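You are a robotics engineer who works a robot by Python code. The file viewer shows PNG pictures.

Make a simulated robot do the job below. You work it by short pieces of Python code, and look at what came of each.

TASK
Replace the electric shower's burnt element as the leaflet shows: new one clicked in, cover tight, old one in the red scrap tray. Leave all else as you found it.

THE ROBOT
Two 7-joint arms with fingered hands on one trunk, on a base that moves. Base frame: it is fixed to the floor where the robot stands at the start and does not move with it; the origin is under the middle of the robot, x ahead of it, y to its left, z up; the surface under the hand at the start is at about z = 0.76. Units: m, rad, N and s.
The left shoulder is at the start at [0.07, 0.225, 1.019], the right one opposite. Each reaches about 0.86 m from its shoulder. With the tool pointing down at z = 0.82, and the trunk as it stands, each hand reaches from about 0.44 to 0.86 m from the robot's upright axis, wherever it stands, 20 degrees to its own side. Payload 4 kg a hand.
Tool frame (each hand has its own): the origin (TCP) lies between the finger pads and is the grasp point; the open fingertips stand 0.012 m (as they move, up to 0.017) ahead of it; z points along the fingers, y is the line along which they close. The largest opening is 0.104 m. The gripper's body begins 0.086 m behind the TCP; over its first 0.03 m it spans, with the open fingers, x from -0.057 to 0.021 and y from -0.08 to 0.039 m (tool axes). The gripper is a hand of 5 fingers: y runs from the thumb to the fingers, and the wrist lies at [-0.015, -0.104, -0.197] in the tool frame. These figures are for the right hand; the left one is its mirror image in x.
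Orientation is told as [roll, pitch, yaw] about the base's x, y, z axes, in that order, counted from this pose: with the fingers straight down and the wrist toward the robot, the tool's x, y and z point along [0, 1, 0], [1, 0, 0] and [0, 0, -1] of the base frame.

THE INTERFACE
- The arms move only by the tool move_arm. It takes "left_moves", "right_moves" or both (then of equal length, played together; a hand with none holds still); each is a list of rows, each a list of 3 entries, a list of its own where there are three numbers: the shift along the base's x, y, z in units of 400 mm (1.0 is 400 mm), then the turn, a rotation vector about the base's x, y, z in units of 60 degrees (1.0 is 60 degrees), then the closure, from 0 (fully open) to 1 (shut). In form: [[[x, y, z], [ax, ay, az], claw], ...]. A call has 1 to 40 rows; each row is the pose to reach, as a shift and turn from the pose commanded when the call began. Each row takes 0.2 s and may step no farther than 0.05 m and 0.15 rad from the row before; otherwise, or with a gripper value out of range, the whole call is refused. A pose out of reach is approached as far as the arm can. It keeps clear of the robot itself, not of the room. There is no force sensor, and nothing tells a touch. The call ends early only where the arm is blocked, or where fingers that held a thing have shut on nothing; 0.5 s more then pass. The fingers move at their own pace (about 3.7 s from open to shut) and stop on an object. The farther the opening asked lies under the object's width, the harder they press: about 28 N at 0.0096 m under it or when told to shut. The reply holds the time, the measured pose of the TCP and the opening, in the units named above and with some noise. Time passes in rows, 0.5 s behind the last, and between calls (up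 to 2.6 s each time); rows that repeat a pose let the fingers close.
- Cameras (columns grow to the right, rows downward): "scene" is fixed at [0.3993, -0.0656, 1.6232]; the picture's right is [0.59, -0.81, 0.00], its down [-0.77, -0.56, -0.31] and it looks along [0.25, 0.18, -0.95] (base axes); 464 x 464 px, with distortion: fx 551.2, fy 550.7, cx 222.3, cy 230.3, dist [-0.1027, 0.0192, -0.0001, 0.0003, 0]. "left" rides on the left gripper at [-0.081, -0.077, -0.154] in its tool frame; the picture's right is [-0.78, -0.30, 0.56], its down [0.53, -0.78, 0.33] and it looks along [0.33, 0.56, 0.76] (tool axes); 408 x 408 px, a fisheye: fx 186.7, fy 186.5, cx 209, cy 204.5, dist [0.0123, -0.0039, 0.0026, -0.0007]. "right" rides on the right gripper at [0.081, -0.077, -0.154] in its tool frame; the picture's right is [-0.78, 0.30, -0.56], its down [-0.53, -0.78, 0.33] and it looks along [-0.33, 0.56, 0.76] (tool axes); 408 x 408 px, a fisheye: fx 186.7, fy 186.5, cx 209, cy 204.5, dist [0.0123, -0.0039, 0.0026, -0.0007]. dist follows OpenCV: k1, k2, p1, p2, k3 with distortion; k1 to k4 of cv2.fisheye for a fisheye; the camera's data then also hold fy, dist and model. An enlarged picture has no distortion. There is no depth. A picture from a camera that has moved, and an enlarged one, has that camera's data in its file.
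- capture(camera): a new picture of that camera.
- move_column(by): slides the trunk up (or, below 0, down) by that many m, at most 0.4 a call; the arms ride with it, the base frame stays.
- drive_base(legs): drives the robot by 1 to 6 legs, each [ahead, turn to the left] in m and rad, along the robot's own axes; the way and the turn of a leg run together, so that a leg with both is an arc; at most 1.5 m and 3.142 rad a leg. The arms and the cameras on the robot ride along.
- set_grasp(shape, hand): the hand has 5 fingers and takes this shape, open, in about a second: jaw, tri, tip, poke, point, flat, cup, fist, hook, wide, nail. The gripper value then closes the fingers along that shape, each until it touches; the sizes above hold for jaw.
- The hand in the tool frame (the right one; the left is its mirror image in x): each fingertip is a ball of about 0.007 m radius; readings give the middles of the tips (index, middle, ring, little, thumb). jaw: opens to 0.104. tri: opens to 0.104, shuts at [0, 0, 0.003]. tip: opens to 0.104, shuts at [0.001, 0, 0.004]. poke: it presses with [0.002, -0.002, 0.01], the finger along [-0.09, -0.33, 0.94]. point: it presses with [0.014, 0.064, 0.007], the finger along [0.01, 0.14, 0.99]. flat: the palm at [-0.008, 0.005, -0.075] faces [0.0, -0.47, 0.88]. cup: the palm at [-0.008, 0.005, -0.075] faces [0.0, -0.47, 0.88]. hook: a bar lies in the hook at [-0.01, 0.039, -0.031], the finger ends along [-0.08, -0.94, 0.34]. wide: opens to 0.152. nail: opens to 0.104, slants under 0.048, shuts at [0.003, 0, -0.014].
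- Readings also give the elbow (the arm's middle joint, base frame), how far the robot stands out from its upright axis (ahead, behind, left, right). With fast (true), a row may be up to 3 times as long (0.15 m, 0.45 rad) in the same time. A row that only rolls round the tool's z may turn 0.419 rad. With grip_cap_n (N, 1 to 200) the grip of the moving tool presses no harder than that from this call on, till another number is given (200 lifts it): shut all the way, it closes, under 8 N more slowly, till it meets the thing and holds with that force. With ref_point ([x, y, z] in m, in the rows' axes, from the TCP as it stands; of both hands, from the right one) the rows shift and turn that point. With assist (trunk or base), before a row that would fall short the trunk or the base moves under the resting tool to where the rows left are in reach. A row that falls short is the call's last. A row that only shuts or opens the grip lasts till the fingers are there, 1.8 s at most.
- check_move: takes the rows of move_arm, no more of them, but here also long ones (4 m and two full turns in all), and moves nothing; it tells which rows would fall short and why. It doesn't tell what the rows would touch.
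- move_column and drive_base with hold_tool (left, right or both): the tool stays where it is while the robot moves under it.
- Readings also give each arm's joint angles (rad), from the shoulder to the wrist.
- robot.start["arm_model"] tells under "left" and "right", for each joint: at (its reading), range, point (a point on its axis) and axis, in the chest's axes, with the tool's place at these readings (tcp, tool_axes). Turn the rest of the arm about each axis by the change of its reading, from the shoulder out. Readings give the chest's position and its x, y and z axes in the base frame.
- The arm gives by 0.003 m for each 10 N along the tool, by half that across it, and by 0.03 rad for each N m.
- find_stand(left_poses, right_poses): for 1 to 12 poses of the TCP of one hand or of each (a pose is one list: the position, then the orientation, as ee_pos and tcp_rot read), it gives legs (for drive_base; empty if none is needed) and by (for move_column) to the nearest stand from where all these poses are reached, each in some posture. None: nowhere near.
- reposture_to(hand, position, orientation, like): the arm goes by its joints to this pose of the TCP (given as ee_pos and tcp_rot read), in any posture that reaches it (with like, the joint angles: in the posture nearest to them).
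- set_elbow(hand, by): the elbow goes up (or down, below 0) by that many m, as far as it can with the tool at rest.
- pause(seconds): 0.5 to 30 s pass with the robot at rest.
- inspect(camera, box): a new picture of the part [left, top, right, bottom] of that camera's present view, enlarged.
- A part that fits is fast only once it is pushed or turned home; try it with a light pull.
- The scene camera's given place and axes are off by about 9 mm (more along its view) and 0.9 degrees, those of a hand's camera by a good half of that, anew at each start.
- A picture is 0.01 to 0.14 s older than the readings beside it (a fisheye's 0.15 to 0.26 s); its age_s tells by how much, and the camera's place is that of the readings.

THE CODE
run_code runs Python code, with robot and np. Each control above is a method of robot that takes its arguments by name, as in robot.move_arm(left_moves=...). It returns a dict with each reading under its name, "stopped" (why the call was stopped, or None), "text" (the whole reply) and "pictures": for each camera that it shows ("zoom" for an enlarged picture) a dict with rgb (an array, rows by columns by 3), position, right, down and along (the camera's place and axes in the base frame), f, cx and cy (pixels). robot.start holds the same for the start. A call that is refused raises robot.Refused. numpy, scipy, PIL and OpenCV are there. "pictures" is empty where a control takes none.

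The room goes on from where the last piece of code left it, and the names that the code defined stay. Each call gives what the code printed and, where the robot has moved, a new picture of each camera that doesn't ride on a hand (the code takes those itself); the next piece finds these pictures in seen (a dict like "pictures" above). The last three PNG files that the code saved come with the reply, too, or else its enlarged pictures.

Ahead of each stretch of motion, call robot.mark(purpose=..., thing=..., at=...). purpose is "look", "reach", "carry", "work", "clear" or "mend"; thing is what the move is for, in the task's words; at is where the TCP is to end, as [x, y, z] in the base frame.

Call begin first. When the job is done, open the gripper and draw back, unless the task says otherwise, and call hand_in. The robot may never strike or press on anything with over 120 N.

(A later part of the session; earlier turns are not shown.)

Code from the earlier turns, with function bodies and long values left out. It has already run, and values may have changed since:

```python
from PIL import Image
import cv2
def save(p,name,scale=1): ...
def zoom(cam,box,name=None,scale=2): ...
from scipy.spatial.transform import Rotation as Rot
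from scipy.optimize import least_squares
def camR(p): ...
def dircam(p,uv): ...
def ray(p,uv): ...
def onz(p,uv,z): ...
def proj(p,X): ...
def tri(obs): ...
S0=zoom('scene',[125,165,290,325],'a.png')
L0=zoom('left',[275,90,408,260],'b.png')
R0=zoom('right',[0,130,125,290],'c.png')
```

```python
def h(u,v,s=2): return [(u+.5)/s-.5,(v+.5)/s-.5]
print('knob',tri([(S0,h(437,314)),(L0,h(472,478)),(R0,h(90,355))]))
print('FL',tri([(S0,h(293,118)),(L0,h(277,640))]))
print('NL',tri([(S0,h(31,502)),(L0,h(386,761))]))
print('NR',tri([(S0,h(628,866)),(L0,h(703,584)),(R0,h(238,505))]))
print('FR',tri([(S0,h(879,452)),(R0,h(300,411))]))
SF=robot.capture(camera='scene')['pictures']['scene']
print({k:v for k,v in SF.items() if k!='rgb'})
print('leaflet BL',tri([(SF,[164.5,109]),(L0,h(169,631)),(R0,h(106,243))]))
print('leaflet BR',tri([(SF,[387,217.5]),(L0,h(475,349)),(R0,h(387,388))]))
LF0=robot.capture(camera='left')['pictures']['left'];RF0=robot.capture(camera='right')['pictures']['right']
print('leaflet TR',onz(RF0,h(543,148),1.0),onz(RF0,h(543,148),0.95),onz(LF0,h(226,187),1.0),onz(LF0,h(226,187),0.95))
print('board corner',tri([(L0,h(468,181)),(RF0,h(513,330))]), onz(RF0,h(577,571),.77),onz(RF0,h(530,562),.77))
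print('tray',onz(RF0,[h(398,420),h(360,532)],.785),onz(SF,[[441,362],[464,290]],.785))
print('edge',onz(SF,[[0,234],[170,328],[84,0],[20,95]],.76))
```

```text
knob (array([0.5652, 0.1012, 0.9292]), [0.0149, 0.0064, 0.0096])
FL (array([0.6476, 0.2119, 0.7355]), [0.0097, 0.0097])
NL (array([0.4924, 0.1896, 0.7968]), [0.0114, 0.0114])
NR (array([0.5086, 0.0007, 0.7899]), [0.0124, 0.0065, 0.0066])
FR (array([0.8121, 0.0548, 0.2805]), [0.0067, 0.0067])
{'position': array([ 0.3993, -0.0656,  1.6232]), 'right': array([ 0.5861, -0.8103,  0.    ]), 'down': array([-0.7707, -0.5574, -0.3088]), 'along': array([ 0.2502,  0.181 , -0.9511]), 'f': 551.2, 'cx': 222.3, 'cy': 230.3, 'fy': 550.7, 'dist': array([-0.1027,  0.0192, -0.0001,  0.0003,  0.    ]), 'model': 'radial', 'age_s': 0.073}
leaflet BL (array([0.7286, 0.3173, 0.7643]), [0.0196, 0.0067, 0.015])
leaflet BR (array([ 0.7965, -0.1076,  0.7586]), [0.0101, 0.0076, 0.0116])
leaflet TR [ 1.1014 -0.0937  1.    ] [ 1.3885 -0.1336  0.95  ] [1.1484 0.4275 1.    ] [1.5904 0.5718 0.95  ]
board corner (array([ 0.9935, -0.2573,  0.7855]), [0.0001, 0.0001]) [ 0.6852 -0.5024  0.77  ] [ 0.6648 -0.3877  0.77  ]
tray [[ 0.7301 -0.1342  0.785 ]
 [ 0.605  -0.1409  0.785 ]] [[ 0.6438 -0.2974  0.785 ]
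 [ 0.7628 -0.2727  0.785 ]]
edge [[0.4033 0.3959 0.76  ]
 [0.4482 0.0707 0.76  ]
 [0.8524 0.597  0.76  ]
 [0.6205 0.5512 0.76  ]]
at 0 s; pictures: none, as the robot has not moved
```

```python
import copy
def projfast(p,X):
    X=np.asarray(X,float).reshape(-1,3); c=(X-p['position'])@camR(p)
    if p.get('model')=='fisheye':
        r=np.linalg.norm(c[:,:2],axis=1); th=np.arctan2(r,c[:,2]);k=p['dist']
        td=th*(1+k[0]*th**2+k[1]*th**4+k[2]*th**6+k[3]*th**8)
        uv=c[:,:2]/np.maximum(r,1e-9)[:,None]*td[:,None]*[p['f'],p['fy']]+[p['cx'],p['cy']]
        uv[th>1.4]=-1000; return uv
    xy=c[:,:2]/c[:,2:]
    if p.get('dist') is not None:
        k=p['dist'];x,y=xy.T;r2=x*x+y*y;q=1+k[0]*r2+k[1]*r2**2
        xy=np.c_[x*q+2*k[2]*x*y+k[3]*(r2+2*x*x),y*q+k[2]*(r2+2*y*y)+2*k[3]*x*y]
    uv=xy*[p['f'],p.get('fy',p['f'])]+[p['cx'],p['cy']]
    uv[c[:,2]<=0]=-1000
    return uv
proj=projfast
def ortho(p,O,U,V,n,m=None):
    m=m or n
    jj,ii=np.meshgrid(np.arange(n),np.arange(m))
    X=np.array(O)+jj[...,None]*np.array(U)+ii[...,None]*np.array(V)
    uv=proj(p,X).reshape(m,n,2).astype(np.float32)
    return cv2.remap(np.asarray(p['rgb']).astype(np.uint8),uv[...,0],uv[...,1],cv2.INTER_CUBIC)
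def top(p,c,z,half,n=600):
    s=2*half/n
    return ortho(p,[c[0]+half,c[1]+half,z],[0,-s,0],[-s,0,0],n)
def gam(im,g=0.6): return (255*(im/255.)**g).astype(np.uint8)
ims=[gam(top(p,(0.65,0.1),0.76,0.4,500)) for p in (SF,LF0,RF0)]
Image.fromarray(np.hstack(ims)).save('a.png')
ims=[top(p,(0.565,0.1),0.91,0.08,500) for p in (S0,L0,R0)]
Image.fromarray(np.hstack(ims)).save('b.png')
for yaw in (-150,-120,-90,-60,-30,0,30,60,90,120):
    out=[]
    for hand,p0 in (('left',robot.start['left_ee_pos']),('right',robot.start['right_ee_pos'])):
        d=(np.array([0.565,0.1,0.92])-p0)/.4
        oth='right' if hand=='left' else 'left'
        od=[0,-.5,0] if oth=='right' else [0,.4,0]
        r=robot.check_move(**{hand+'_moves':[[list(d),[0,0,0],0],[list(d),[0,0,yaw/60],0]],oth+'_moves':[[od,[0,0,0],0]]*2})
        print(yaw,hand,r['text'][:300])
```

```text
-150 left every row is in reach
left fingertips at the last pose, as now bent (base frame): [[0.511, 0.075, 0.917], [0.519, 0.06, 0.916], [0.527, 0.045, 0.92], [0.537, 0.033, 0.939], [0.616, 0.129, 0.918]]
right fingertips at the last pose, as now bent (base frame): [[0.661, -0.288, 0.943], [0.662, -0.305, 0.
-150 right right hand would fall short: row 2 (row 2: the arm would meet the robot's body; short by 0.0 m and 1.518 rad; no clear posture reaches the last pose from here; it does with the base 0.2 m ahead and 0.0 to the left; with assist the robot looks for a place from which the rows are in reach)
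left finger
-120 left every row is in reach
left fingertips at the last pose, as now bent (base frame): [[0.53, 0.052, 0.917], [0.545, 0.043, 0.916], [0.559, 0.033, 0.92], [0.573, 0.028, 0.939], [0.594, 0.15, 0.918]]
right fingertips at the last pose, as now bent (base frame): [[0.661, -0.288, 0.943], [0.662, -0.305, 0.9
-120 right right hand would fall short: row 2 (row 2: the arm would meet the robot's body; short by 0.0 m and 0.995 rad; no clear posture reaches the last pose from here; it does with the base 0.2 m ahead and 0.0 to the left; it does with the tool turned by [0.454, -0.262, 0.0] rad about the base axes; with as
-90 left every row is in reach
left fingertips at the last pose, as now bent (base frame): [[0.558, 0.041, 0.917], [0.575, 0.04, 0.916], [0.592, 0.039, 0.92], [0.607, 0.042, 0.939], [0.564, 0.158, 0.918]]
right fingertips at the last pose, as now bent (base frame): [[0.661, -0.288, 0.943], [0.662, -0.305, 0.
-90 right right hand would fall short: row 2 (row 2: the arm would meet the robot's body; short by 0.0 m and 0.471 rad; no clear posture reaches the last pose from here; it does with the base 0.1 m ahead and 0.0 to the left and the trunk moved by 0.15; it does with the tool turned by [0.524, 0.0, 0.0] rad abo
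-60 left every row is in reach
left fingertips at the last pose, as now bent (base frame): [[0.588, 0.046, 0.917], [0.603, 0.054, 0.916], [0.619, 0.061, 0.92], [0.63, 0.071, 0.939], [0.535, 0.15, 0.918]]
right fingertips at the last pose, as now bent (base frame): [[0.661, -0.288, 0.943], [0.662, -0.305, 0.9
-60 right every row is in reach
left fingertips at the last pose, as now bent (base frame): [[0.601, 0.441, 0.92], [0.602, 0.458, 0.919], [0.603, 0.475, 0.923], [0.6, 0.49, 0.942], [0.484, 0.447, 0.921]]
right fingertips at the last pose, as now bent (base frame): [[0.599, 0.053, 0.917], [0.585, 0.043, 0.916]
-30 left every row is in reach
left fingertips at the last pose, as now bent (base frame): [[0.612, 0.065, 0.917], [0.621, 0.079, 0.916], [0.63, 0.093, 0.92], [0.635, 0.108, 0.939], [0.513, 0.129, 0.918]]
right fingertips at the last pose, as now bent (base frame): [[0.661, -0.288, 0.943], [0.662, -0.305, 0.
-30 right every row is in reach
left fingertips at the last pose, as now bent (base frame): [[0.601, 0.441, 0.92], [0.602, 0.458, 0.919], [0.603, 0.475, 0.923], [0.6, 0.49, 0.942], [0.484, 0.447, 0.921]]
right fingertips at the last pose, as now bent (base frame): [[0.618, 0.076, 0.917], [0.61, 0.061, 0.916],
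0 left every row is in reach
left fingertips at the last pose, as now bent (base frame): [[0.622, 0.093, 0.917], [0.623, 0.11, 0.916], [0.624, 0.127, 0.92], [0.621, 0.142, 0.939], [0.505, 0.099, 0.918]]
right fingertips at the last pose, as now bent (base frame): [[0.661, -0.288, 0.943], [0.662, -0.305, 0.
0 right every row is in reach
left fingertips at the last pose, as now bent (base frame): [[0.601, 0.441, 0.92], [0.602, 0.458, 0.919], [0.603, 0.475, 0.923], [0.6, 0.49, 0.942], [0.484, 0.447, 0.921]]
right fingertips at the last pose, as now bent (base frame): [[0.623, 0.106, 0.917], [0.624, 0.089, 0.916]
30 left every row is in reach
left fingertips at the last pose, as now bent (base frame): [[0.618, 0.123, 0.917], [0.61, 0.138, 0.916], [0.602, 0.153, 0.92], [0.592, 0.165, 0.939], [0.513, 0.07, 0.918]]
right fingertips at the last pose, as now bent (base frame): [[0.661, -0.288, 0.943], [0.662, -0.305, 0.9
30 right every row is in reach
left fingertips at the last pose, as now bent (base frame): [[0.601, 0.441, 0.92], [0.602, 0.458, 0.919], [0.603, 0.475, 0.923], [0.6, 0.49, 0.942], [0.484, 0.447, 0.921]]
right fingertips at the last pose, as now bent (base frame): [[0.612, 0.134, 0.917], [0.621, 0.12, 0.916],
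60 left every row is in reach
left fingertips at the last pose, as now bent (base frame): [[0.599, 0.146, 0.917], [0.584, 0.156, 0.916], [0.57, 0.165, 0.92], [0.556, 0.17, 0.939], [0.535, 0.048, 0.918]]
right fingertips at the last pose, as now bent (base frame): [[0.661, -0.288, 0.943], [0.662, -0.305, 0.9
60 right every row is in reach
left fingertips at the last pose, as now bent (base frame): [[0.601, 0.441, 0.92], [0.602, 0.458, 0.919], [0.603, 0.475, 0.923], [0.6, 0.49, 0.942], [0.484, 0.447, 0.921]]
right fingertips at the last pose, as now bent (base frame): [[0.589, 0.153, 0.917], [0.604, 0.145, 0.916]
90 left every row is in reach
left fingertips at the last pose, as now bent (base frame): [[0.57, 0.157, 0.917], [0.553, 0.158, 0.916], [0.536, 0.159, 0.92], [0.521, 0.156, 0.939], [0.564, 0.04, 0.918]]
right fingertips at the last pose, as now bent (base frame): [[0.661, -0.288, 0.943], [0.662, -0.305, 0.9
90 right every row is in reach
left fingertips at the last pose, as now bent (base frame): [[0.601, 0.441, 0.92], [0.602, 0.458, 0.919], [0.603, 0.475, 0.923], [0.6, 0.49, 0.942], [0.484, 0.447, 0.921]]
right fingertips at the last pose, as now bent (base frame): [[0.559, 0.158, 0.917], [0.576, 0.159, 0.916]
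120 left every row is in reach
left fingertips at the last pose, as now bent (base frame): [[0.541, 0.152, 0.917], [0.525, 0.145, 0.916], [0.51, 0.137, 0.92], [0.499, 0.127, 0.939], [0.594, 0.048, 0.918]]
right fingertips at the last pose, as now bent (base frame): [[0.661, -0.288, 0.943], [0.662, -0.305, 0.
120 right every row is in reach
left fingertips at the last pose, as now bent (base frame): [[0.601, 0.441, 0.92], [0.602, 0.458, 0.919], [0.603, 0.475, 0.923], [0.6, 0.49, 0.942], [0.484, 0.447, 0.921]]
right fingertips at the last pose, as now bent (base frame): [[0.531, 0.147, 0.917], [0.545, 0.156, 0.916]
at 0 s; pictures: scene, a.png, b.png
```

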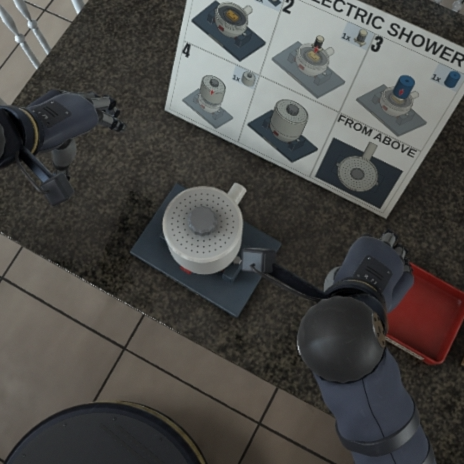

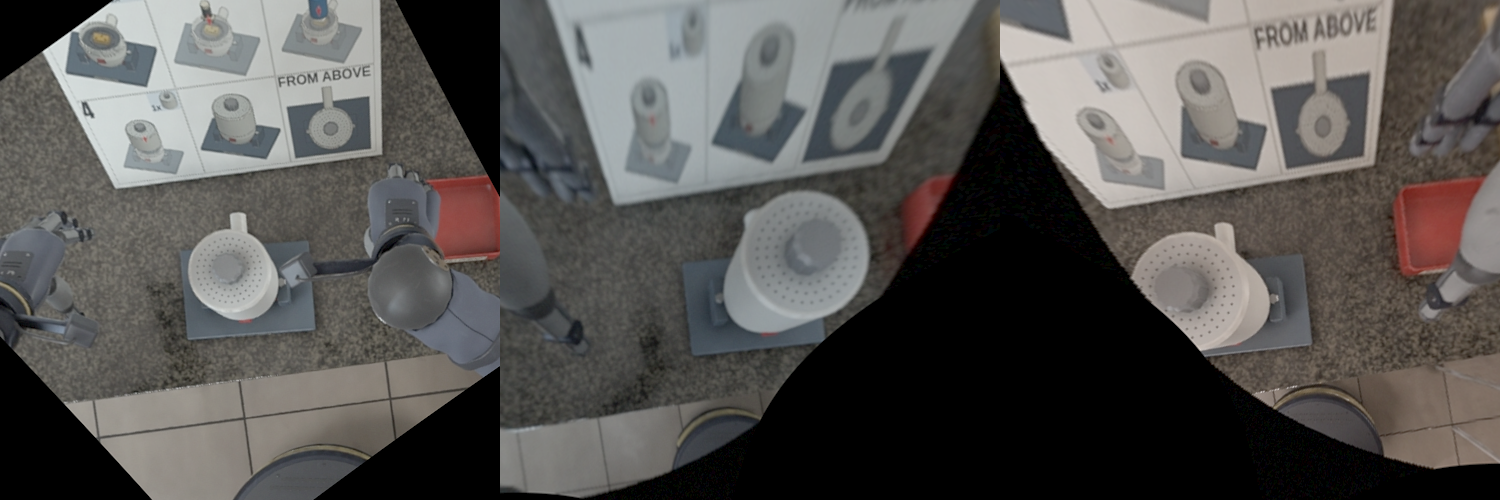

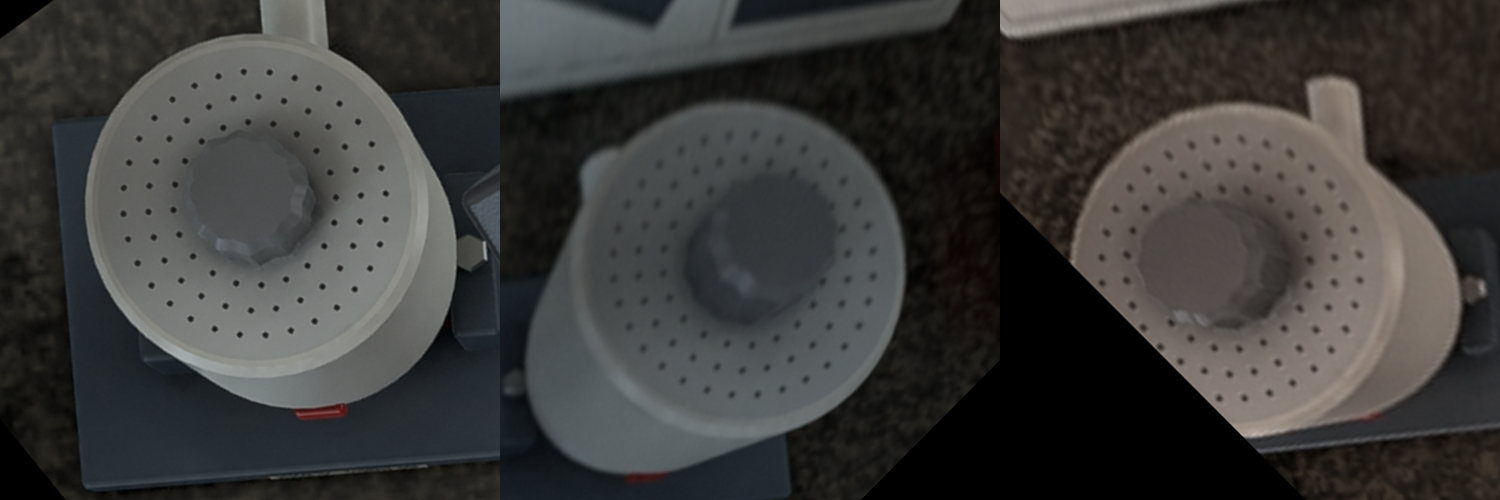

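```python
RT0=np.array([[0,1,0],[1,0,0],[0,0,-1.]]).T
def toolR(rpy): return Rot.from_euler('xyz',rpy).as_matrix()@RT0
def tiles(cam,n,size,lo=0,hi=None):
    W=464 if cam=='scene' else 408; hi=hi or W; out=[]
    for y in np.linspace(lo,hi-size,n):
        for x in np.linspace(lo,hi-size,n):
            try: out.append(zoom(cam,[x,y,x+size,y+size]))
            except Exception as e: pass
    return out
SC0=tiles('scene',4,130)
LT0=tiles('left',4,100,30,390); RTT0=tiles('right',4,100,30,390)
COR={'scene':np.zeros(6),'left':np.zeros(6),'right':np.zeros(6)}; ZT=0.76
def corr(p,cam,c=None,e=None):
    c=COR[cam] if c is None else c
    R=camR(p); q=dict(p); pos=np.array(p['position'])+R@c[:3]; R2=R@Rot.from_rotvec(c[3:]).as_matrix()
    if e is not None: pos=pos+e[:3]; R2=Rot.from_rotvec(e[3:]).as_matrix()@R2
    q['position']=pos; q['right'],q['down'],q['along']=R2.T; return q
def mosaic(pics,O,U,V,n,m):
    jj,ii=np.meshgrid(np.arange(n),np.arange(m))
    X=(np.array(O)+jj[...,None]*np.array(U)+ii[...,None]*np.array(V)).reshape(-1,3)
    out=np.zeros((m,n,3),np.uint8)
    for p in sorted(pics,key=lambda p:(0 if p.get('model') else p['f'])):
        uv=proj(p,X).reshape(m,n,2).astype(np.float32); W=p['rgb'].shape[1]
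        ok=(uv>1).all(2)&(uv<W-2).all(2)
        if not ok.any(): continue
        im=cv2.remap(np.asarray(p['rgb']).astype(np.uint8),uv[...,0],uv[...,1],cv2.INTER_LINEAR)
        out[ok]=im[ok]
    return out
GS=0.001; GX=1.0; GY=0.55; GN=1000; GM=620
def tmos(pics,z): return mosaic(pics,[GX,GY,z],[0,-GS,0],[-GS,0,0],GN,GM)
def g2w(j,i,z): return np.array([GX-i*GS,GY-j*GS,z])
def hp(im):
    g=np.log(im.astype(np.float32).mean(2)+10)
    return cv2.GaussianBlur(g,(0,0),1.0)-cv2.GaussianBlur(g,(0,0),5)
def match(A,B,half=20,srch=35,step=25,thr=0.55):
    a=hp(A);b=hp(B);out=[]
    for i in range(half+srch,A.shape[0]-half-srch,step):
        for j in range(half+srch,A.shape[1]-half-srch,step):
            pa=A[i-half:i+half+1,j-half:j+half+1].mean(2)
            t=a[i-half:i+half+1,j-half:j+half+1]
            if pa.min()<2 or pa.max()>130 or t.std()<0.02: continue
            r=cv2.matchTemplate(b[i-half-srch:i+half+srch+1,j-half-srch:j+half+srch+1],t,cv2.TM_CCOEFF_NORMED)
            _,mx,_,(x,y)=cv2.minMaxLoc(r)
            if mx<thr or min(x,y)<4 or max(x,y)>2*srch-4: continue
            r2=r.copy(); r2[y-4:y+5,x-4:x+5]=-1
            if r2.max()>mx-0.2: continue
            dx=0.5*(r[y,x-1]-r[y,x+1])/(r[y,x-1]-2*mx+r[y,x+1]);dy=0.5*(r[y-1,x]-r[y+1,x])/(r[y-1,x]-2*mx+r[y+1,x])
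            out.append((j,i,j+x+dx-srch,i+y+dy-srch,mx))
    return np.array(out)
VIEWS=[]
def addview(cam,pics,scpics,srch=35):
    hc=[corr(p,cam) for p in pics]; sc=[corr(p,'scene') for p in scpics]
    A=tmos(hc,ZT);B=tmos(sc,ZT); m=match(A,B,srch=srch)
    if len(m)<6: print('few',len(m)); return A,B,m
    def dirs(p,X): d=(X-p['position'])@camR(p); return d/np.linalg.norm(d,axis=1)[:,None]
    Xa=np.array([g2w(r[0],r[1],ZT) for r in m]);Xb=np.array([g2w(r[2],r[3],ZT) for r in m])
    VIEWS.append(dict(cam=cam,p={k:v for k,v in pics[0].items() if k!='rgb'},dh=dirs(hc[0],Xa),ds=dirs(sc[0],Xb),e=np.zeros(6),pics=pics))
    print(cam,'view',len(VIEWS)-1,'matches',len(m),'median shift',np.median(Xb-Xa,0))
    return A,B,m
A1,B,m1=addview('left',[LF0]+LT0,SC0); A2,B,m2=addview('right',[RF0]+RTT0,SC0)
for A,m,n in ((A1,m1,'a'),(A2,m2,'b')):
    A=gam(A).copy()
    for r in m: cv2.arrowedLine(A,(int(r[0]),int(r[1])),(int(r[2]),int(r[3])),(255,0,0),1)
    Image.fromarray(A).save(n+'.png')
Image.fromarray(gam(B)).save('c.png')
```

```text
left view 0 matches 106 median shift [ 0.0265 -0.0002  0.    ]
right view 1 matches 91 median shift [ 0.0197 -0.0105  0.    ]
at 0 s; pictures: a.png, b.png, c.png
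```

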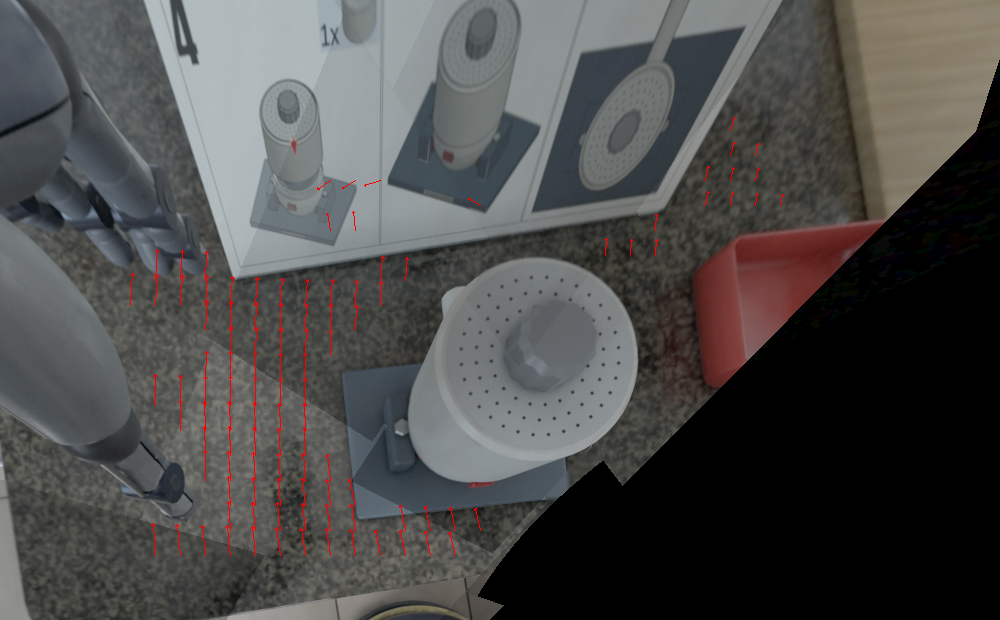

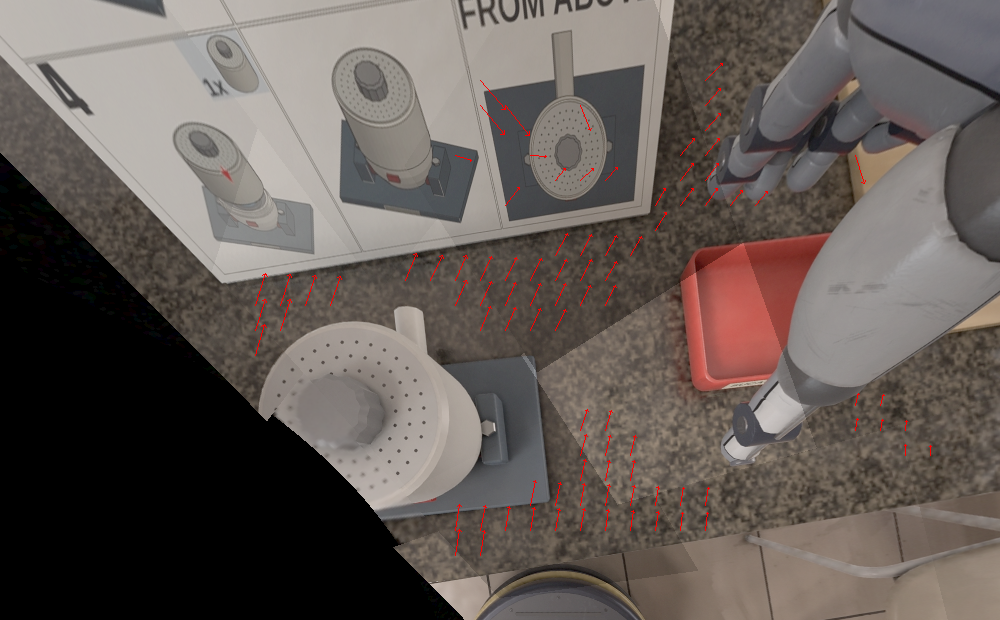

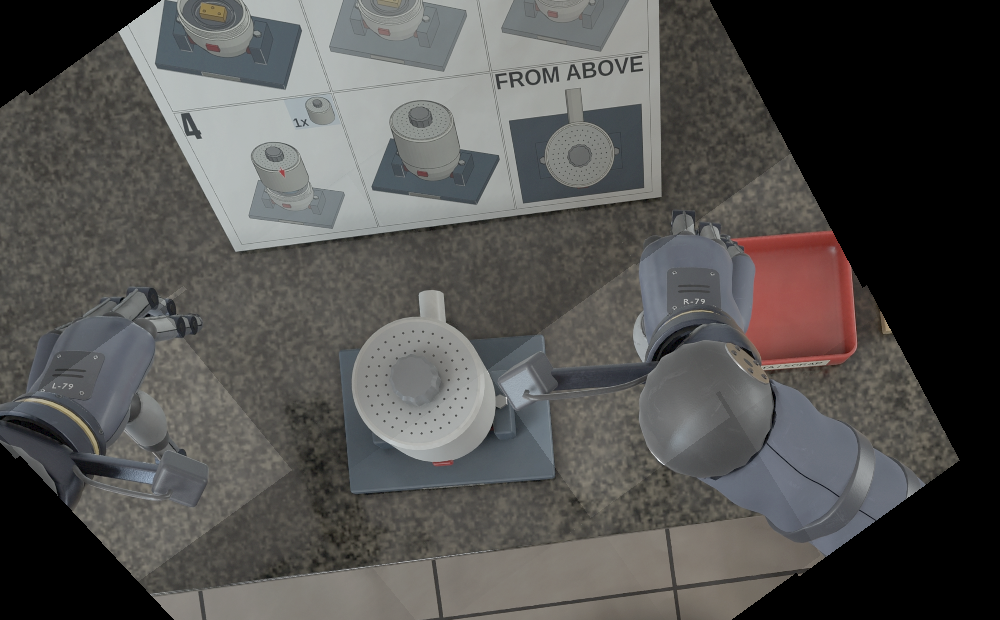

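```python
SP={k:v for k,v in SF.items() if k!='rgb'}
def hitz(p,dc,z):
    d=dc@camR(p).T; o=np.array(p['position']); return o+d*((z-o[2])/d[:,2])[:,None]
def prune(v):
    a=hitz(corr(v['p'],v['cam']),v['dh'],ZT)[:,:2];b=hitz(corr(SP,'scene'),v['ds'],ZT)[:,:2]
    H,ok=cv2.findHomography(a*1000,b*1000,cv2.RANSAC,1.2); ok=ok.ravel()>0
    v['dh']=v['dh'][ok];v['ds']=v['ds'][ok]; return ok.sum()
EXTRA=[]  # callables (C,zt,E)->residual array (in sigmas)
def bundle(verbose=True):
    global ZT
    cams=['scene','left','right']
    def unpack(x): return {c:x[6*i:6*i+6] for i,c in enumerate(cams)},x[18],x[19:].reshape(-1,6)
    def res(x,parts=False):
        C,zt,E=unpack(x); out=[]
        sp=corr(SP,'scene',C['scene'])
        for v,e in zip(VIEWS,E):
            p=corr(v['p'],v['cam'],C[v['cam']],e)
            out.append(((hitz(p,v['dh'],zt)-hitz(sp,v['ds'],zt))[:,:2]/0.0007).ravel())
        if parts: return out
        out+= [C['scene']/[.007,.007,.012,.012,.012,.012],C['left']/[.004,.004,.006,.007,.007,.007],C['right']/[.004,.004,.006,.007,.007,.007],[(zt-.76)/.005],(E/[.0007,.0007,.0007,.002,.002,.002]).ravel()]
        for f in EXTRA: out.append(np.ravel(f(C,zt,E)))
        return np.concatenate(out)
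    x0=np.r_[np.concatenate([COR[c] for c in cams]),ZT,np.concatenate([v['e'] for v in VIEWS])]
    s=least_squares(res,x0,x_scale=0.003)
    C,ZT,E=unpack(s.x); COR.update({c:C[c].copy() for c in cams})
    for v,e in zip(VIEWS,E): v['e']=e.copy()
    sd=np.sqrt(np.diag(np.linalg.inv(s.jac.T@s.jac)))
    if verbose:
        for i,c in enumerate(cams): print(c,COR[c],'+-',sd[6*i:6*i+6])
        print('ZT',ZT,sd[18],'rms mm',[round(float(np.sqrt(np.mean(r**2))*.7),2) for r in res(s.x,True)]); print(E[-4:])
print([prune(v) for v in VIEWS]); bundle()
VIEWS=[]
addview('left',[LF0]+LT0,SC0,12); addview('right',[RF0]+RTT0,SC0,12)
print([prune(v) for v in VIEWS]); bundle()
# nominal camera pose in the tool frame
def toolcam(p,cam):
    s=-1 if cam=='left' else 1; q=dict(p)
    q['position']=np.array([s*0.081,-0.077,-0.154])
    q['right']=np.array([-0.7763,s*0.2966,-s*0.5562]);q['down']=np.array([-s*0.5347,-0.7771,0.3318]);q['along']=np.array([-s*0.3338,0.555,0.7619])
    return q
def drawball(im,p,X,r,col,s=2):
    X=np.array(X,float);d=X-p['position'];d/=np.linalg.norm(d);a=np.cross(d,[1,0.1,0.2]);a/=np.linalg.norm(a);b=np.cross(d,a)
    t=np.linspace(0,2*np.pi,40);drawline(im,p,X+r*(np.outer(np.cos(t),a)+np.outer(np.sin(t),b)),col,s)
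def drawline(im,p,X,col,s=2):
    uv=(proj(p,X)+.5)*s-.5
    cv2.polylines(im,[np.round(uv*16).astype(np.int32)],False,col,1,cv2.LINE_AA,4)
def big(p,s=2,g=0.7): return np.ascontiguousarray(gam(cv2.resize(np.asarray(p['rgb']).astype(np.uint8),None,fx=s,fy=s,interpolation=cv2.INTER_CUBIC),g))
TIPZ={}
for cam,n in (('left','a'),('right','b')):
    tips=np.array(robot.start[cam+'_fingertips']); F=LF0 if cam=='left' else RF0; ims=[]
    for k in (0,4):
        uv=proj(toolcam(F,cam),tips[k])[0]; z=zoom(cam,[uv[0]-30,uv[1]-30,uv[0]+30,uv[1]+30]); TIPZ[cam,k]=z
        im=big(z)
        for t in tips:
            drawball(im,toolcam(z,cam),t,.007,(255,0,0)); drawball(im,corr(toolcam(z,cam),cam),t,.007,(0,255,0))
        ims.append(im)
    Image.fromarray(np.hstack(ims)).save(n+'.png')
z=zoom('scene',[35,85,135,205]);TIPZ['scene']=z;im=big(z)
for t in robot.start['left_fingertips']:
    X=np.array(robot.start['left_ee_pos'])+RT0@t
    drawball(im,z,X,.007,(255,0,0));drawball(im,corr(z,'scene'),X,.007,(0,255,0))
Image.fromarray(im).save('c.png')
```

```text
[np.int64(99), np.int64(78)]
scene [-0.006  -0.0022  0.002  -0.0183 -0.0109 -0.0227] +- [0.0035 0.0032 0.0077 0.0027 0.0031 0.0045]
left [-0.0001  0.0013  0.0038  0.0041 -0.0012  0.0013] +- [0.003  0.0029 0.0033 0.0033 0.0029 0.0039]
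right [0.0023 0.0016 0.0046 0.0005 0.0005 0.0061] +- [0.003  0.0028 0.0032 0.0033 0.0028 0.0039]
ZT 0.7638090472726935 0.00418349139782892 rms mm [0.22, 0.18]
[[-0.      0.     -0.0001  0.     -0.0003 -0.0002]
 [ 0.     -0.0001 -0.      0.0003 -0.0002 -0.0004]]
left view 0 matches 117 median shift [0.0001 0.     0.    ]
right view 1 matches 97 median shift [0.0001 0.     0.    ]
[np.int64(114), np.int64(91)]
scene [-0.0069 -0.0025  0.0015 -0.0185 -0.0096 -0.0229] +- [0.0033 0.0031 0.0077 0.0024 0.0027 0.0045]
left [ 0.      0.0012  0.004   0.0044 -0.0012  0.0009] +- [0.003  0.0029 0.0033 0.0032 0.0027 0.0038]
right [0.0025 0.0016 0.0046 0.0008 0.0008 0.006 ] +- [0.003  0.0028 0.0032 0.0032 0.0027 0.0038]
ZT 0.7636651947119858 0.004183240704001694 rms mm [0.2, 0.16]
[[ 0.      0.     -0.0001  0.     -0.0003 -0.0002]
 [ 0.     -0.0001 -0.      0.0002 -0.0003 -0.0004]]
at 0 s; pictures: a.png, b.png, c.png
```

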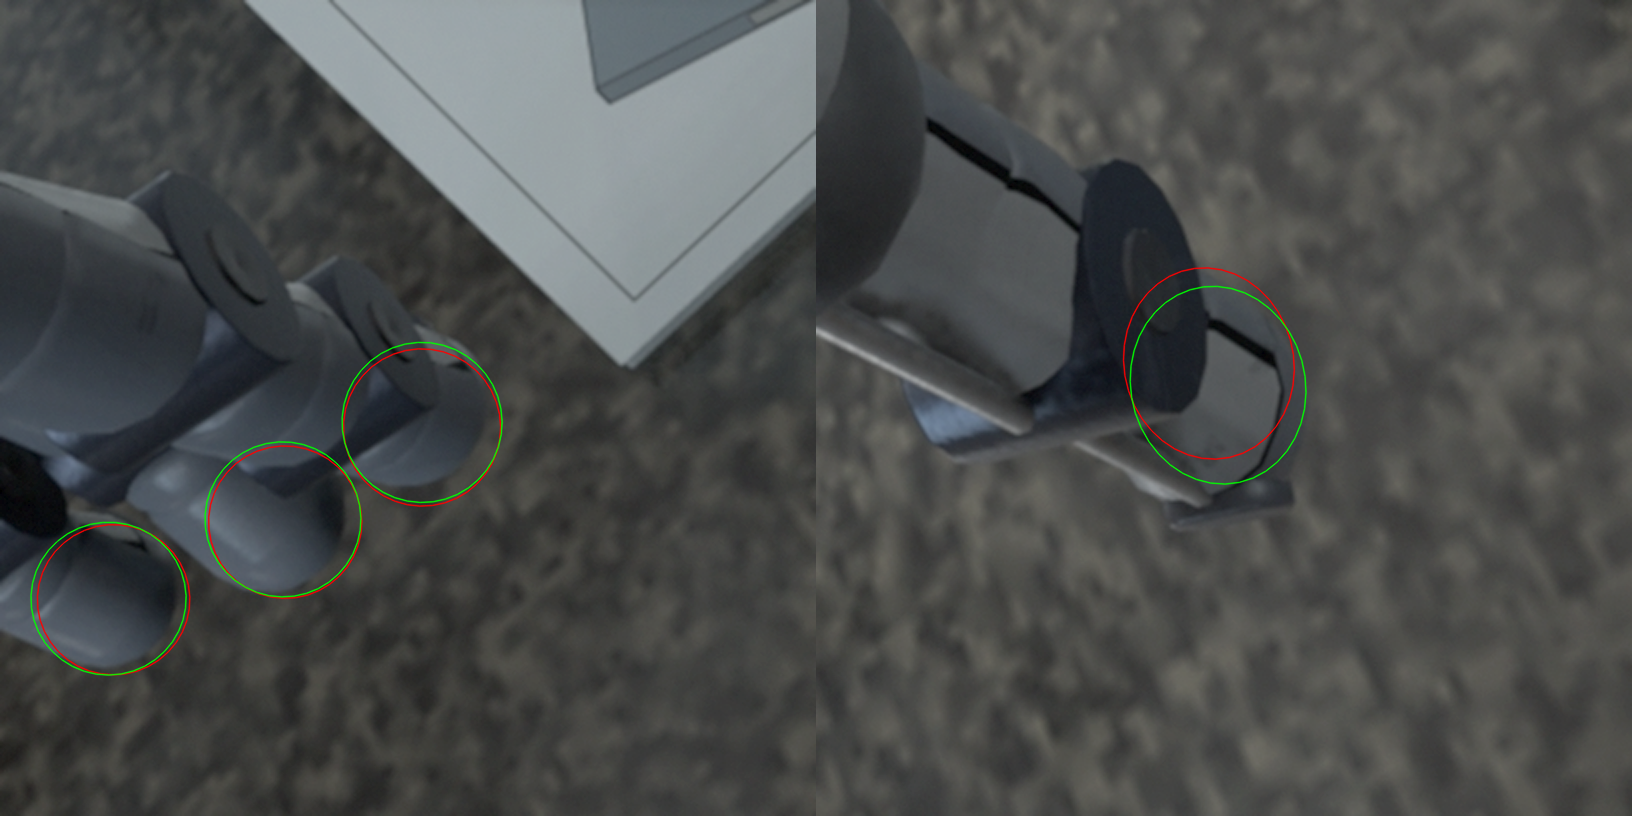

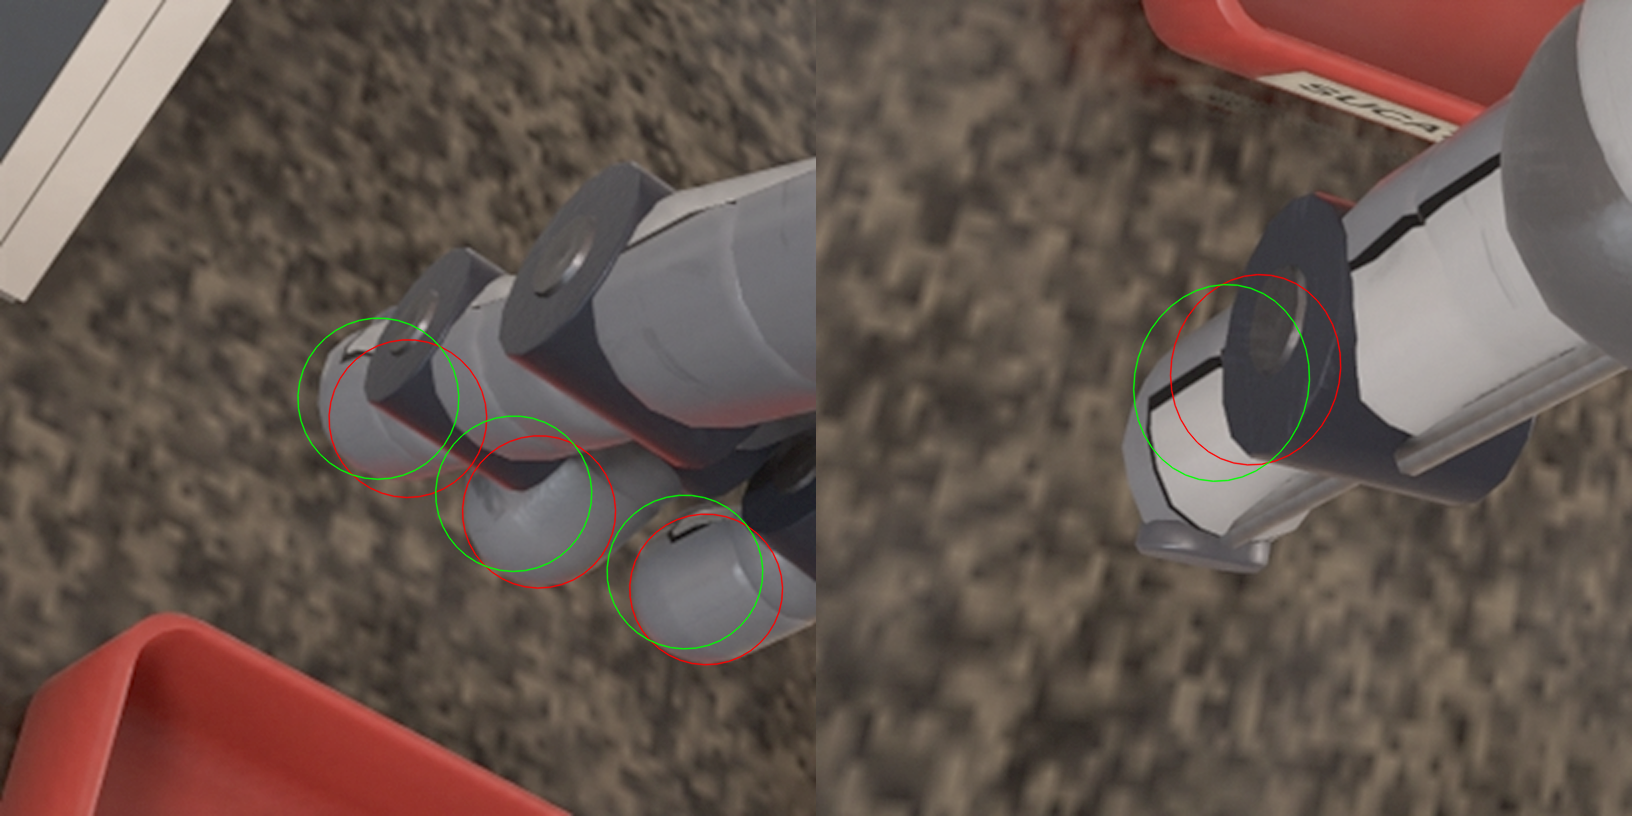

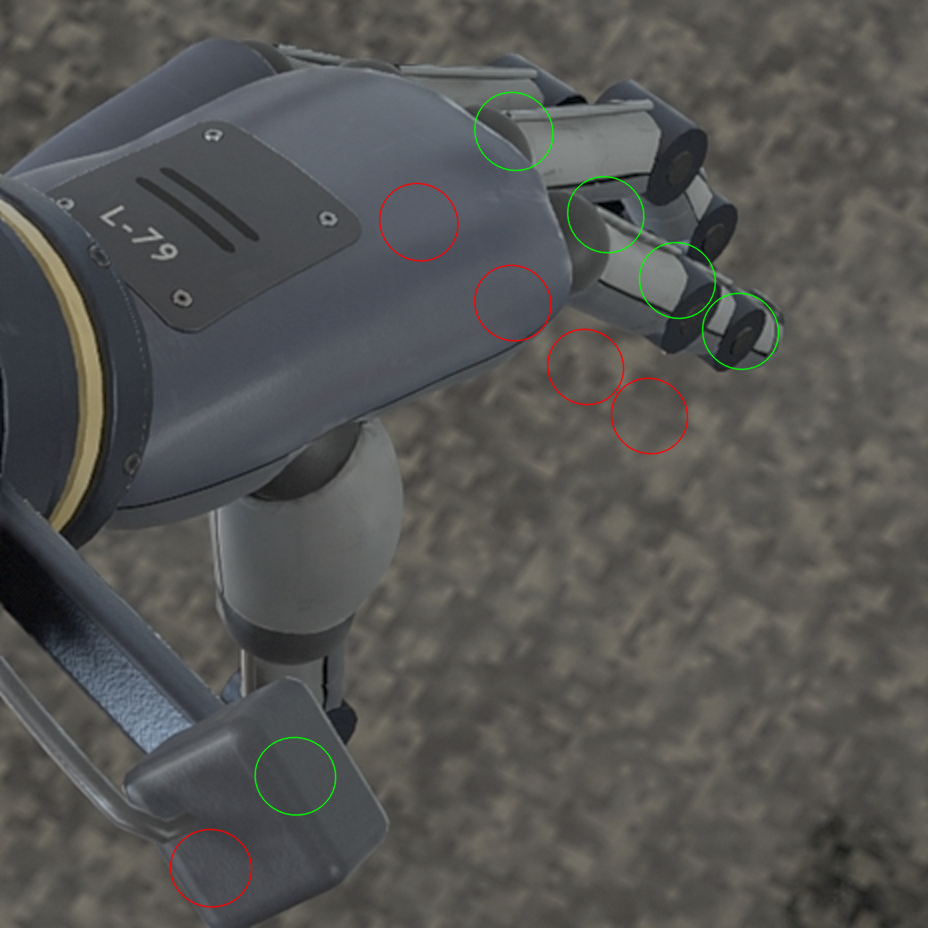

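```python
def cS(p): return corr(p,'scene')
def cV(p,i): v=VIEWS[i]; return corr(p,v['cam'],None,v['e'])
def vpics(i): return [cV(p,i) for p in VIEWS[i]['pics']]
print('knob',tri([(cS(S0),h(437,314)),(cV(L0,0),h(472,478)),(cV(R0,1),h(90,355))]))
for n,o in dict(FL=[(cS(S0),h(293,118)),(cV(L0,0),h(277,640))],NL=[(cS(S0),h(31,502)),(cV(L0,0),h(386,761))],NR=[(cS(S0),h(628,866)),(cV(L0,0),h(703,584)),(cV(R0,1),h(238,505))],
  lBL=[(cS(SF),[164.5,109]),(cV(L0,0),h(169,631)),(cV(R0,1),h(106,243))],lBR=[(cS(SF),[387,217.5]),(cV(L0,0),h(475,349)),(cV(R0,1),h(387,388))],
  l3=[(cS(SF),[376,44]),(cV(LF0,0),h(459,36)),(cV(RF0,1),h(406,96))],l2=[(cS(SF),[286,7]),(cV(LF0,0),h(362,107)),(cV(RF0,1),h(285,34))]).items(): print(n,tri(o))
def topm(pics,c,z,half,n=600):
    s=2*half/n; return np.ascontiguousarray(gam(mosaic(pics,[c[0]+half,c[1]+half,z],[0,-s,0],[-s,0,0],n,n),.75))
def dots(im,c,half):
    n=im.shape[0];s=2*half/n;g=im.astype(np.float32).mean(2)
    d=(cv2.GaussianBlur(g,(0,0),.002/s)-cv2.GaussianBlur(g,(0,0),.0006/s))/(cv2.GaussianBlur(g,(0,0),.002/s)+5)
    k,lab,st,ce=cv2.connectedComponentsWithStats((d>.1).astype(np.uint8))
    P=[ce[i] for i in range(1,k) if .0012<st[i,2]*s<.0035 and .0012<st[i,3]*s<.0035]
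    P=np.array(P); return np.c_[c[0]+half-P[:,1]*s,c[1]+half-P[:,0]*s]
def ringfit(pics,c,z,show=None):
    im=topm(pics,c,z,.06); P=dots(im,c,.06); x=np.array([c[0],c[1],1.]); RR=np.array([.026,.034,.042])
    for tol in (.004,.003,.0015,.0008):
        r=np.linalg.norm(P-x[:2],axis=1); k=np.abs(r[:,None]-RR*x[2]).argmin(1); ok=np.abs(r-RR[k]*x[2])<tol
        s=least_squares(lambda y:np.linalg.norm(P[ok]-y[:2],axis=1)-RR[k[ok]]*y[2],x); x=s.x
    return x,int(ok.sum()),float(np.std(s.fun))
for z in (.908,.912):
    print(z,[ringfit(p,(.56,.106),z) for p in ([cS(S0)],vpics(0),vpics(1))])
ims=[]
for p in ([cS(S0)],vpics(0),vpics(1)):
    im=topm(p,(.56,.106),.926,.04,500); cv2.circle(im,(250,250),int(.018/.00016),(255,0,0),1); ims.append(im)
Image.fromarray(np.hstack(ims)).save('a.png')
p0=np.array(robot.start['left_ee_pos']); d=list((np.array([0.56,0.106,0.92])-p0)/.4)
for a,b in ((-180,90),(-210,120),(-240,150),(-150,180),(-150,240)):
    r=robot.check_move(left_moves=[[d,[0,0,a/120],0],[d,[0,0,a/60],0],[d,[0,0,a/120],0],[d,[0,0,0],0],[d,[0,0,b/120],0],[d,[0,0,b/60],0]],right_moves=[[[0,-.6,0],[0,0,0],0]]*6)
    print(a,b,r['text'].split('\n')[0]); 
print(r.keys(),r['text'])
```

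```text
knob (array([0.5616, 0.1036, 0.9231]), [0.0017, 0.0004, 0.0013])
FL (array([0.6203, 0.2084, 0.7744]), [0.0006, 0.0006])
NL (array([0.484 , 0.1933, 0.7796]), [0.0004, 0.0004])
NR (array([0.5052, 0.    , 0.7784]), [0.0027, 0.0004, 0.003])
lBL (array([0.7175, 0.3143, 0.7688]), [0.0012, 0.001, 0.0007])
lBR (array([ 0.7834, -0.1006,  0.768 ]), [0.0016, 0.0015, 0.0021])
l3 (array([0.887 , 0.0535, 0.9912]), [0.0006, 0.0015, 0.0012])
l2 (array([0.863 , 0.1843, 0.9916]), [0.0017, 0.0007, 0.0018])
0.908 [(array([0.5619, 0.1029, 0.9976]), 78, 6.472212755051135e-05), (array([0.5611, 0.1048, 0.9859]), 72, 7.168253551549783e-05), (array([0.5622, 0.102 , 0.9893]), 55, 0.0001057749019892496)]
0.912 [(array([0.561, 0.102, 0.992]), 78, 6.6542768005025e-05), (array([0.5588, 0.1072, 0.9621]), 72, 7.168565821394578e-05), (array([0.5592, 0.108 , 0.9927]), 16, 0.00038740512387103713)]
-180 90 every row is in reach
-210 120 left hand would fall short: row 2, 3 (row 2: joint 3, 5, 6 at its end (1 is at the shoulder); short by 0.001 m and 0.506 rad; another posture of the arm reaches the last pose; with assist the robot looks for a place from which the rows are in reach)
-240 150 left hand would fall short: row 2, 3, 6 (row 2: joint 3, 5, 6 at its end (1 is at the shoulder); short by 0.001 m and 1.03 rad; the last pose is in reach with the trunk moved by 0.05 m; with assist the robot looks for a place from which the rows are in reach)
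-150 180 left hand would fall short: row 6 (row 6: joint 3, 6, 7 at its end (1 is at the shoulder); short by 0.002 m and 0.628 rad; another posture of the arm reaches the last pose; with assist the robot looks for a place from which the rows are in reach)
-150 240 left hand would fall short: row 6 (row 6: joint 3, 6, 7 at its end (1 is at the shoulder); short by 0.002 m and 1.676 rad; another posture of the arm reaches the last pose; with assist the robot looks for a place from which the rows are in reach)
dict_keys(['stopped', 'text', 'left hand would fall short', 'left fingertips at the last pose, as now bent (base frame)', 'right fingertips at the last pose, as now bent (base frame)', 'pictures']) left hand would fall short: row 6 (row 6: joint 3, 6, 7 at its end (1 is at the shoulder); short by 0.002 m and 1.676 rad; another posture of the arm reaches the last pose; with assist the robot looks for a place from which the rows are in reach)
left fingertips at the last pose, as now bent (base frame): [[0.525, 0.058, 0.917], [0.54, 0.049, 0.916], [0.554, 0.039, 0.92], [0.568, 0.034, 0.939], [0.589, 0.156, 0.918]]
right fingertips at the last pose, as now bent (base frame): [[0.661, -0.328, 0.943], [0.662, -0.345, 0.942], [0.662, -0.362, 0.946], [0.66, -0.377, 0.965], [0.544, -0.334, 0.944]]
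at 0 s; pictures: scene, a.png
```

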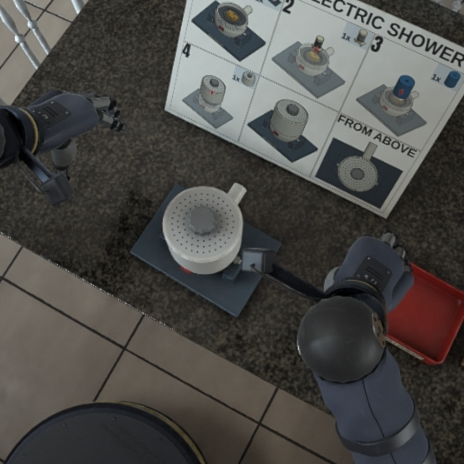

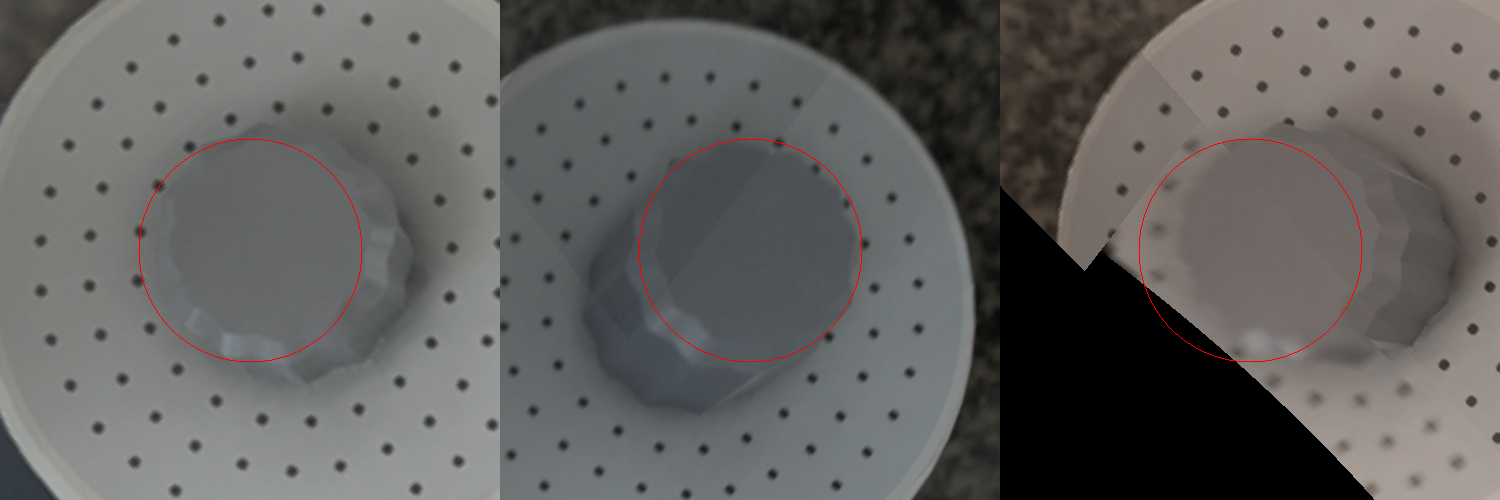

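```python
from scipy.interpolate import PchipInterpolator
CMD={'left':dict(p=np.array([0.5434,0.2868,0.9230]),rpy=np.zeros(3),c=0.),'right':dict(p=np.array([0.6034,-0.0939,0.9460]),rpy=np.zeros(3),c=0.)}
LOG=[]; D=np.pi/180
def cw(w): return float(np.clip(1-w/0.104,0,1))
def Rm(rpy): return Rot.from_euler('xyz',rpy)
def curve(hand,wps):
    "wps: list of (pos or None, yaw deg / rpy deg or None, closure or None); dense smooth path"
    s=CMD[hand]; Q=[np.r_[s['p'],s['rpy'],s['c']]]
    for p,y,c in wps:
        q=Q[-1].copy()
        if p is not None: q[:3]=p
        if y is not None:
            if np.ndim(y)==0: q[5]=y*D
            else: q[3:6]=np.array(y)*D
        if c is not None: q[6]=c
        Q.append(q)
    return np.array(Q)
def seglen(Q,v,w):
    d=np.diff(Q,axis=0); return np.maximum.reduce([np.linalg.norm(d[:,:3],axis=1)/v,np.linalg.norm(d[:,3:6],axis=1)/w,np.abs(d[:,6])/0.2,np.full(len(d),1e-6)])
def plan(v=0.04,w=0.135,n=None,ease=True,**hands):
    dense={};need=1
    for hand,wps in hands.items():
        Q=curve(hand,wps); t=np.r_[0,np.cumsum(seglen(Q,v,w))]
        Qd=PchipInterpolator(t,Q)(np.linspace(0,t[-1],400)); L=np.r_[0,np.cumsum(seglen(Qd,v,w))]
        dense[hand]=(Qd,L); need=max(need,L[-1])
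    if n is None: n=int(np.ceil(need+(2 if ease else 0)-1e-6))
    k=np.arange(1,n+1); wt=np.minimum(1,np.minimum(k,n+1-k)/3) if ease else np.ones(n); u=np.cumsum(wt)/wt.sum()
    out={}
    for hand,(Qd,L) in dense.items(): out[hand]=np.array([np.interp(u*L[-1],L,Qd[:,i]) for i in range(7)]).T
    return out
def torows(hand,Q):
    s=CMD[hand];rows=[];prev=np.zeros(3)
    for q in Q:
        rv=(Rm(q[3:6])*Rm(s['rpy']).inv()).as_rotvec(); a=np.linalg.norm(rv)
        if a>1e-6:
            rv=min([rv*(1+2*np.pi*k/a) for k in (-1,0,1)],key=lambda x:np.linalg.norm(x-prev))
        prev=rv; rows.append([[float(x) for x in (q[:3]-s['p'])/.4],[float(x) for x in rv/(np.pi/3)],float(np.clip(q[6],0,1))])
    return rows
def check(P): return robot.check_move(**{h_+'_moves':torows(h_,Q) for h_,Q in P.items()})['text'].split('\n')[0]
def show(r,hands=('left','right')):
    print('t',r['t'],'stopped',r['stopped'],'chest',r['chest position'])
    for h_ in hands:
        e=(Rm(r[h_+'_tcp_rot'])*Rm(CMD[h_]['rpy']).inv()).as_rotvec()
        print(h_,r[h_+'_ee_pos'],r[h_+'_tcp_rot'],'w',r[h_+'_width'],'err mm',np.round((r[h_+'_ee_pos']-CMD[h_]['p'])*1000,1),'rot err',np.round(e,3),'q',r[h_+'_joint angles'],'elbow',r[h_+'_elbow'])
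        print('   tips',r[h_+'_fingertips'])
    extra=[k for k in r if k not in robot.start]
    for k in extra: print(k,r[k])
def run(P,quiet=False,**kw):
    global last
    r=robot.move_arm(**{h_+'_moves':torows(h_,Q) for h_,Q in P.items()},**kw); last=r
    for h_,Q in P.items(): CMD[h_]=dict(p=Q[-1,:3].copy(),rpy=Q[-1,3:6].copy(),c=float(Q[-1,6]))
    LOG.append((copy.deepcopy(CMD),{k:v for k,v in r.items() if k!='pictures'}))
    if r['stopped']: print('STOPPED',r['text'])
    if not quiet: show(r,list(P))
    return r
AX=np.array([0.5625,0.1033])
P=plan(left=[([0.552,0.22,0.965],-60,cw(.08)),([*AX,0.955],-160,cw(.058))],right=[([0.585,-0.26,0.95],-17,0),([0.58,-0.32,0.95],-25,0)])
print(len(P['left']),check(P))
assert 'every row' in check(P)
robot.mark(purpose='reach',thing="shower cover's knob",at=[0.5625,0.1033,0.92])
robot.set_grasp(shape='tri',hand='left')
r=run(P)
LF1=robot.capture(camera='left')['pictures']['left'];RF1=robot.capture(camera='right')['pictures']['right']
save(LF1,'a.png',2);save(RF1,'b.png',2)
```

```text
23 every row is in reach
t 6.0 stopped None chest [-0.0, -0.0008, 1.0192]
left [0.5629, 0.1046, 0.957] [0.001, 0.0, -2.794] w 0.0593 err mm [0.4 1.3 2. ] rot err [-0.001 -0.    -0.001] q [1.983, 0.094, -2.211, 0.658, 2.768, -2.012, -2.257] elbow [0.3755, 0.2381, 1.1403]
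   tips [[-0.009, 0.037, 0.0039], [0.0088, 0.0361, 0.0042], [0.0253, -0.0068, -0.0548], [0.0376, -0.008, -0.0623], [-0.0002, -0.0376, 0.0021]]
right [0.5799, -0.3202, 0.9489] [0.0, 0.006, -0.438] w 0.1036 err mm [-0.1 -0.2 -1.1] rot err [ 0.003  0.005 -0.002] q [1.361, 0.89, -0.871, 1.778, 0.908, -1.843, 1.007] elbow [0.2862, -0.4742, 0.988]
   tips [[0.0056, 0.0574, 0.0032], [-0.0109, 0.0589, 0.0047], [-0.0278, 0.0594, 0.0002], [-0.0427, 0.0573, -0.0188], [-0.0005, -0.0586, 0.0028]]
left joints allow a turn about the tool's z of [0.0, -5.061]
right joints allow a turn about the tool's z of [1.92, -2.443]
at 6 s; pictures: scene, a.png, b.png
```

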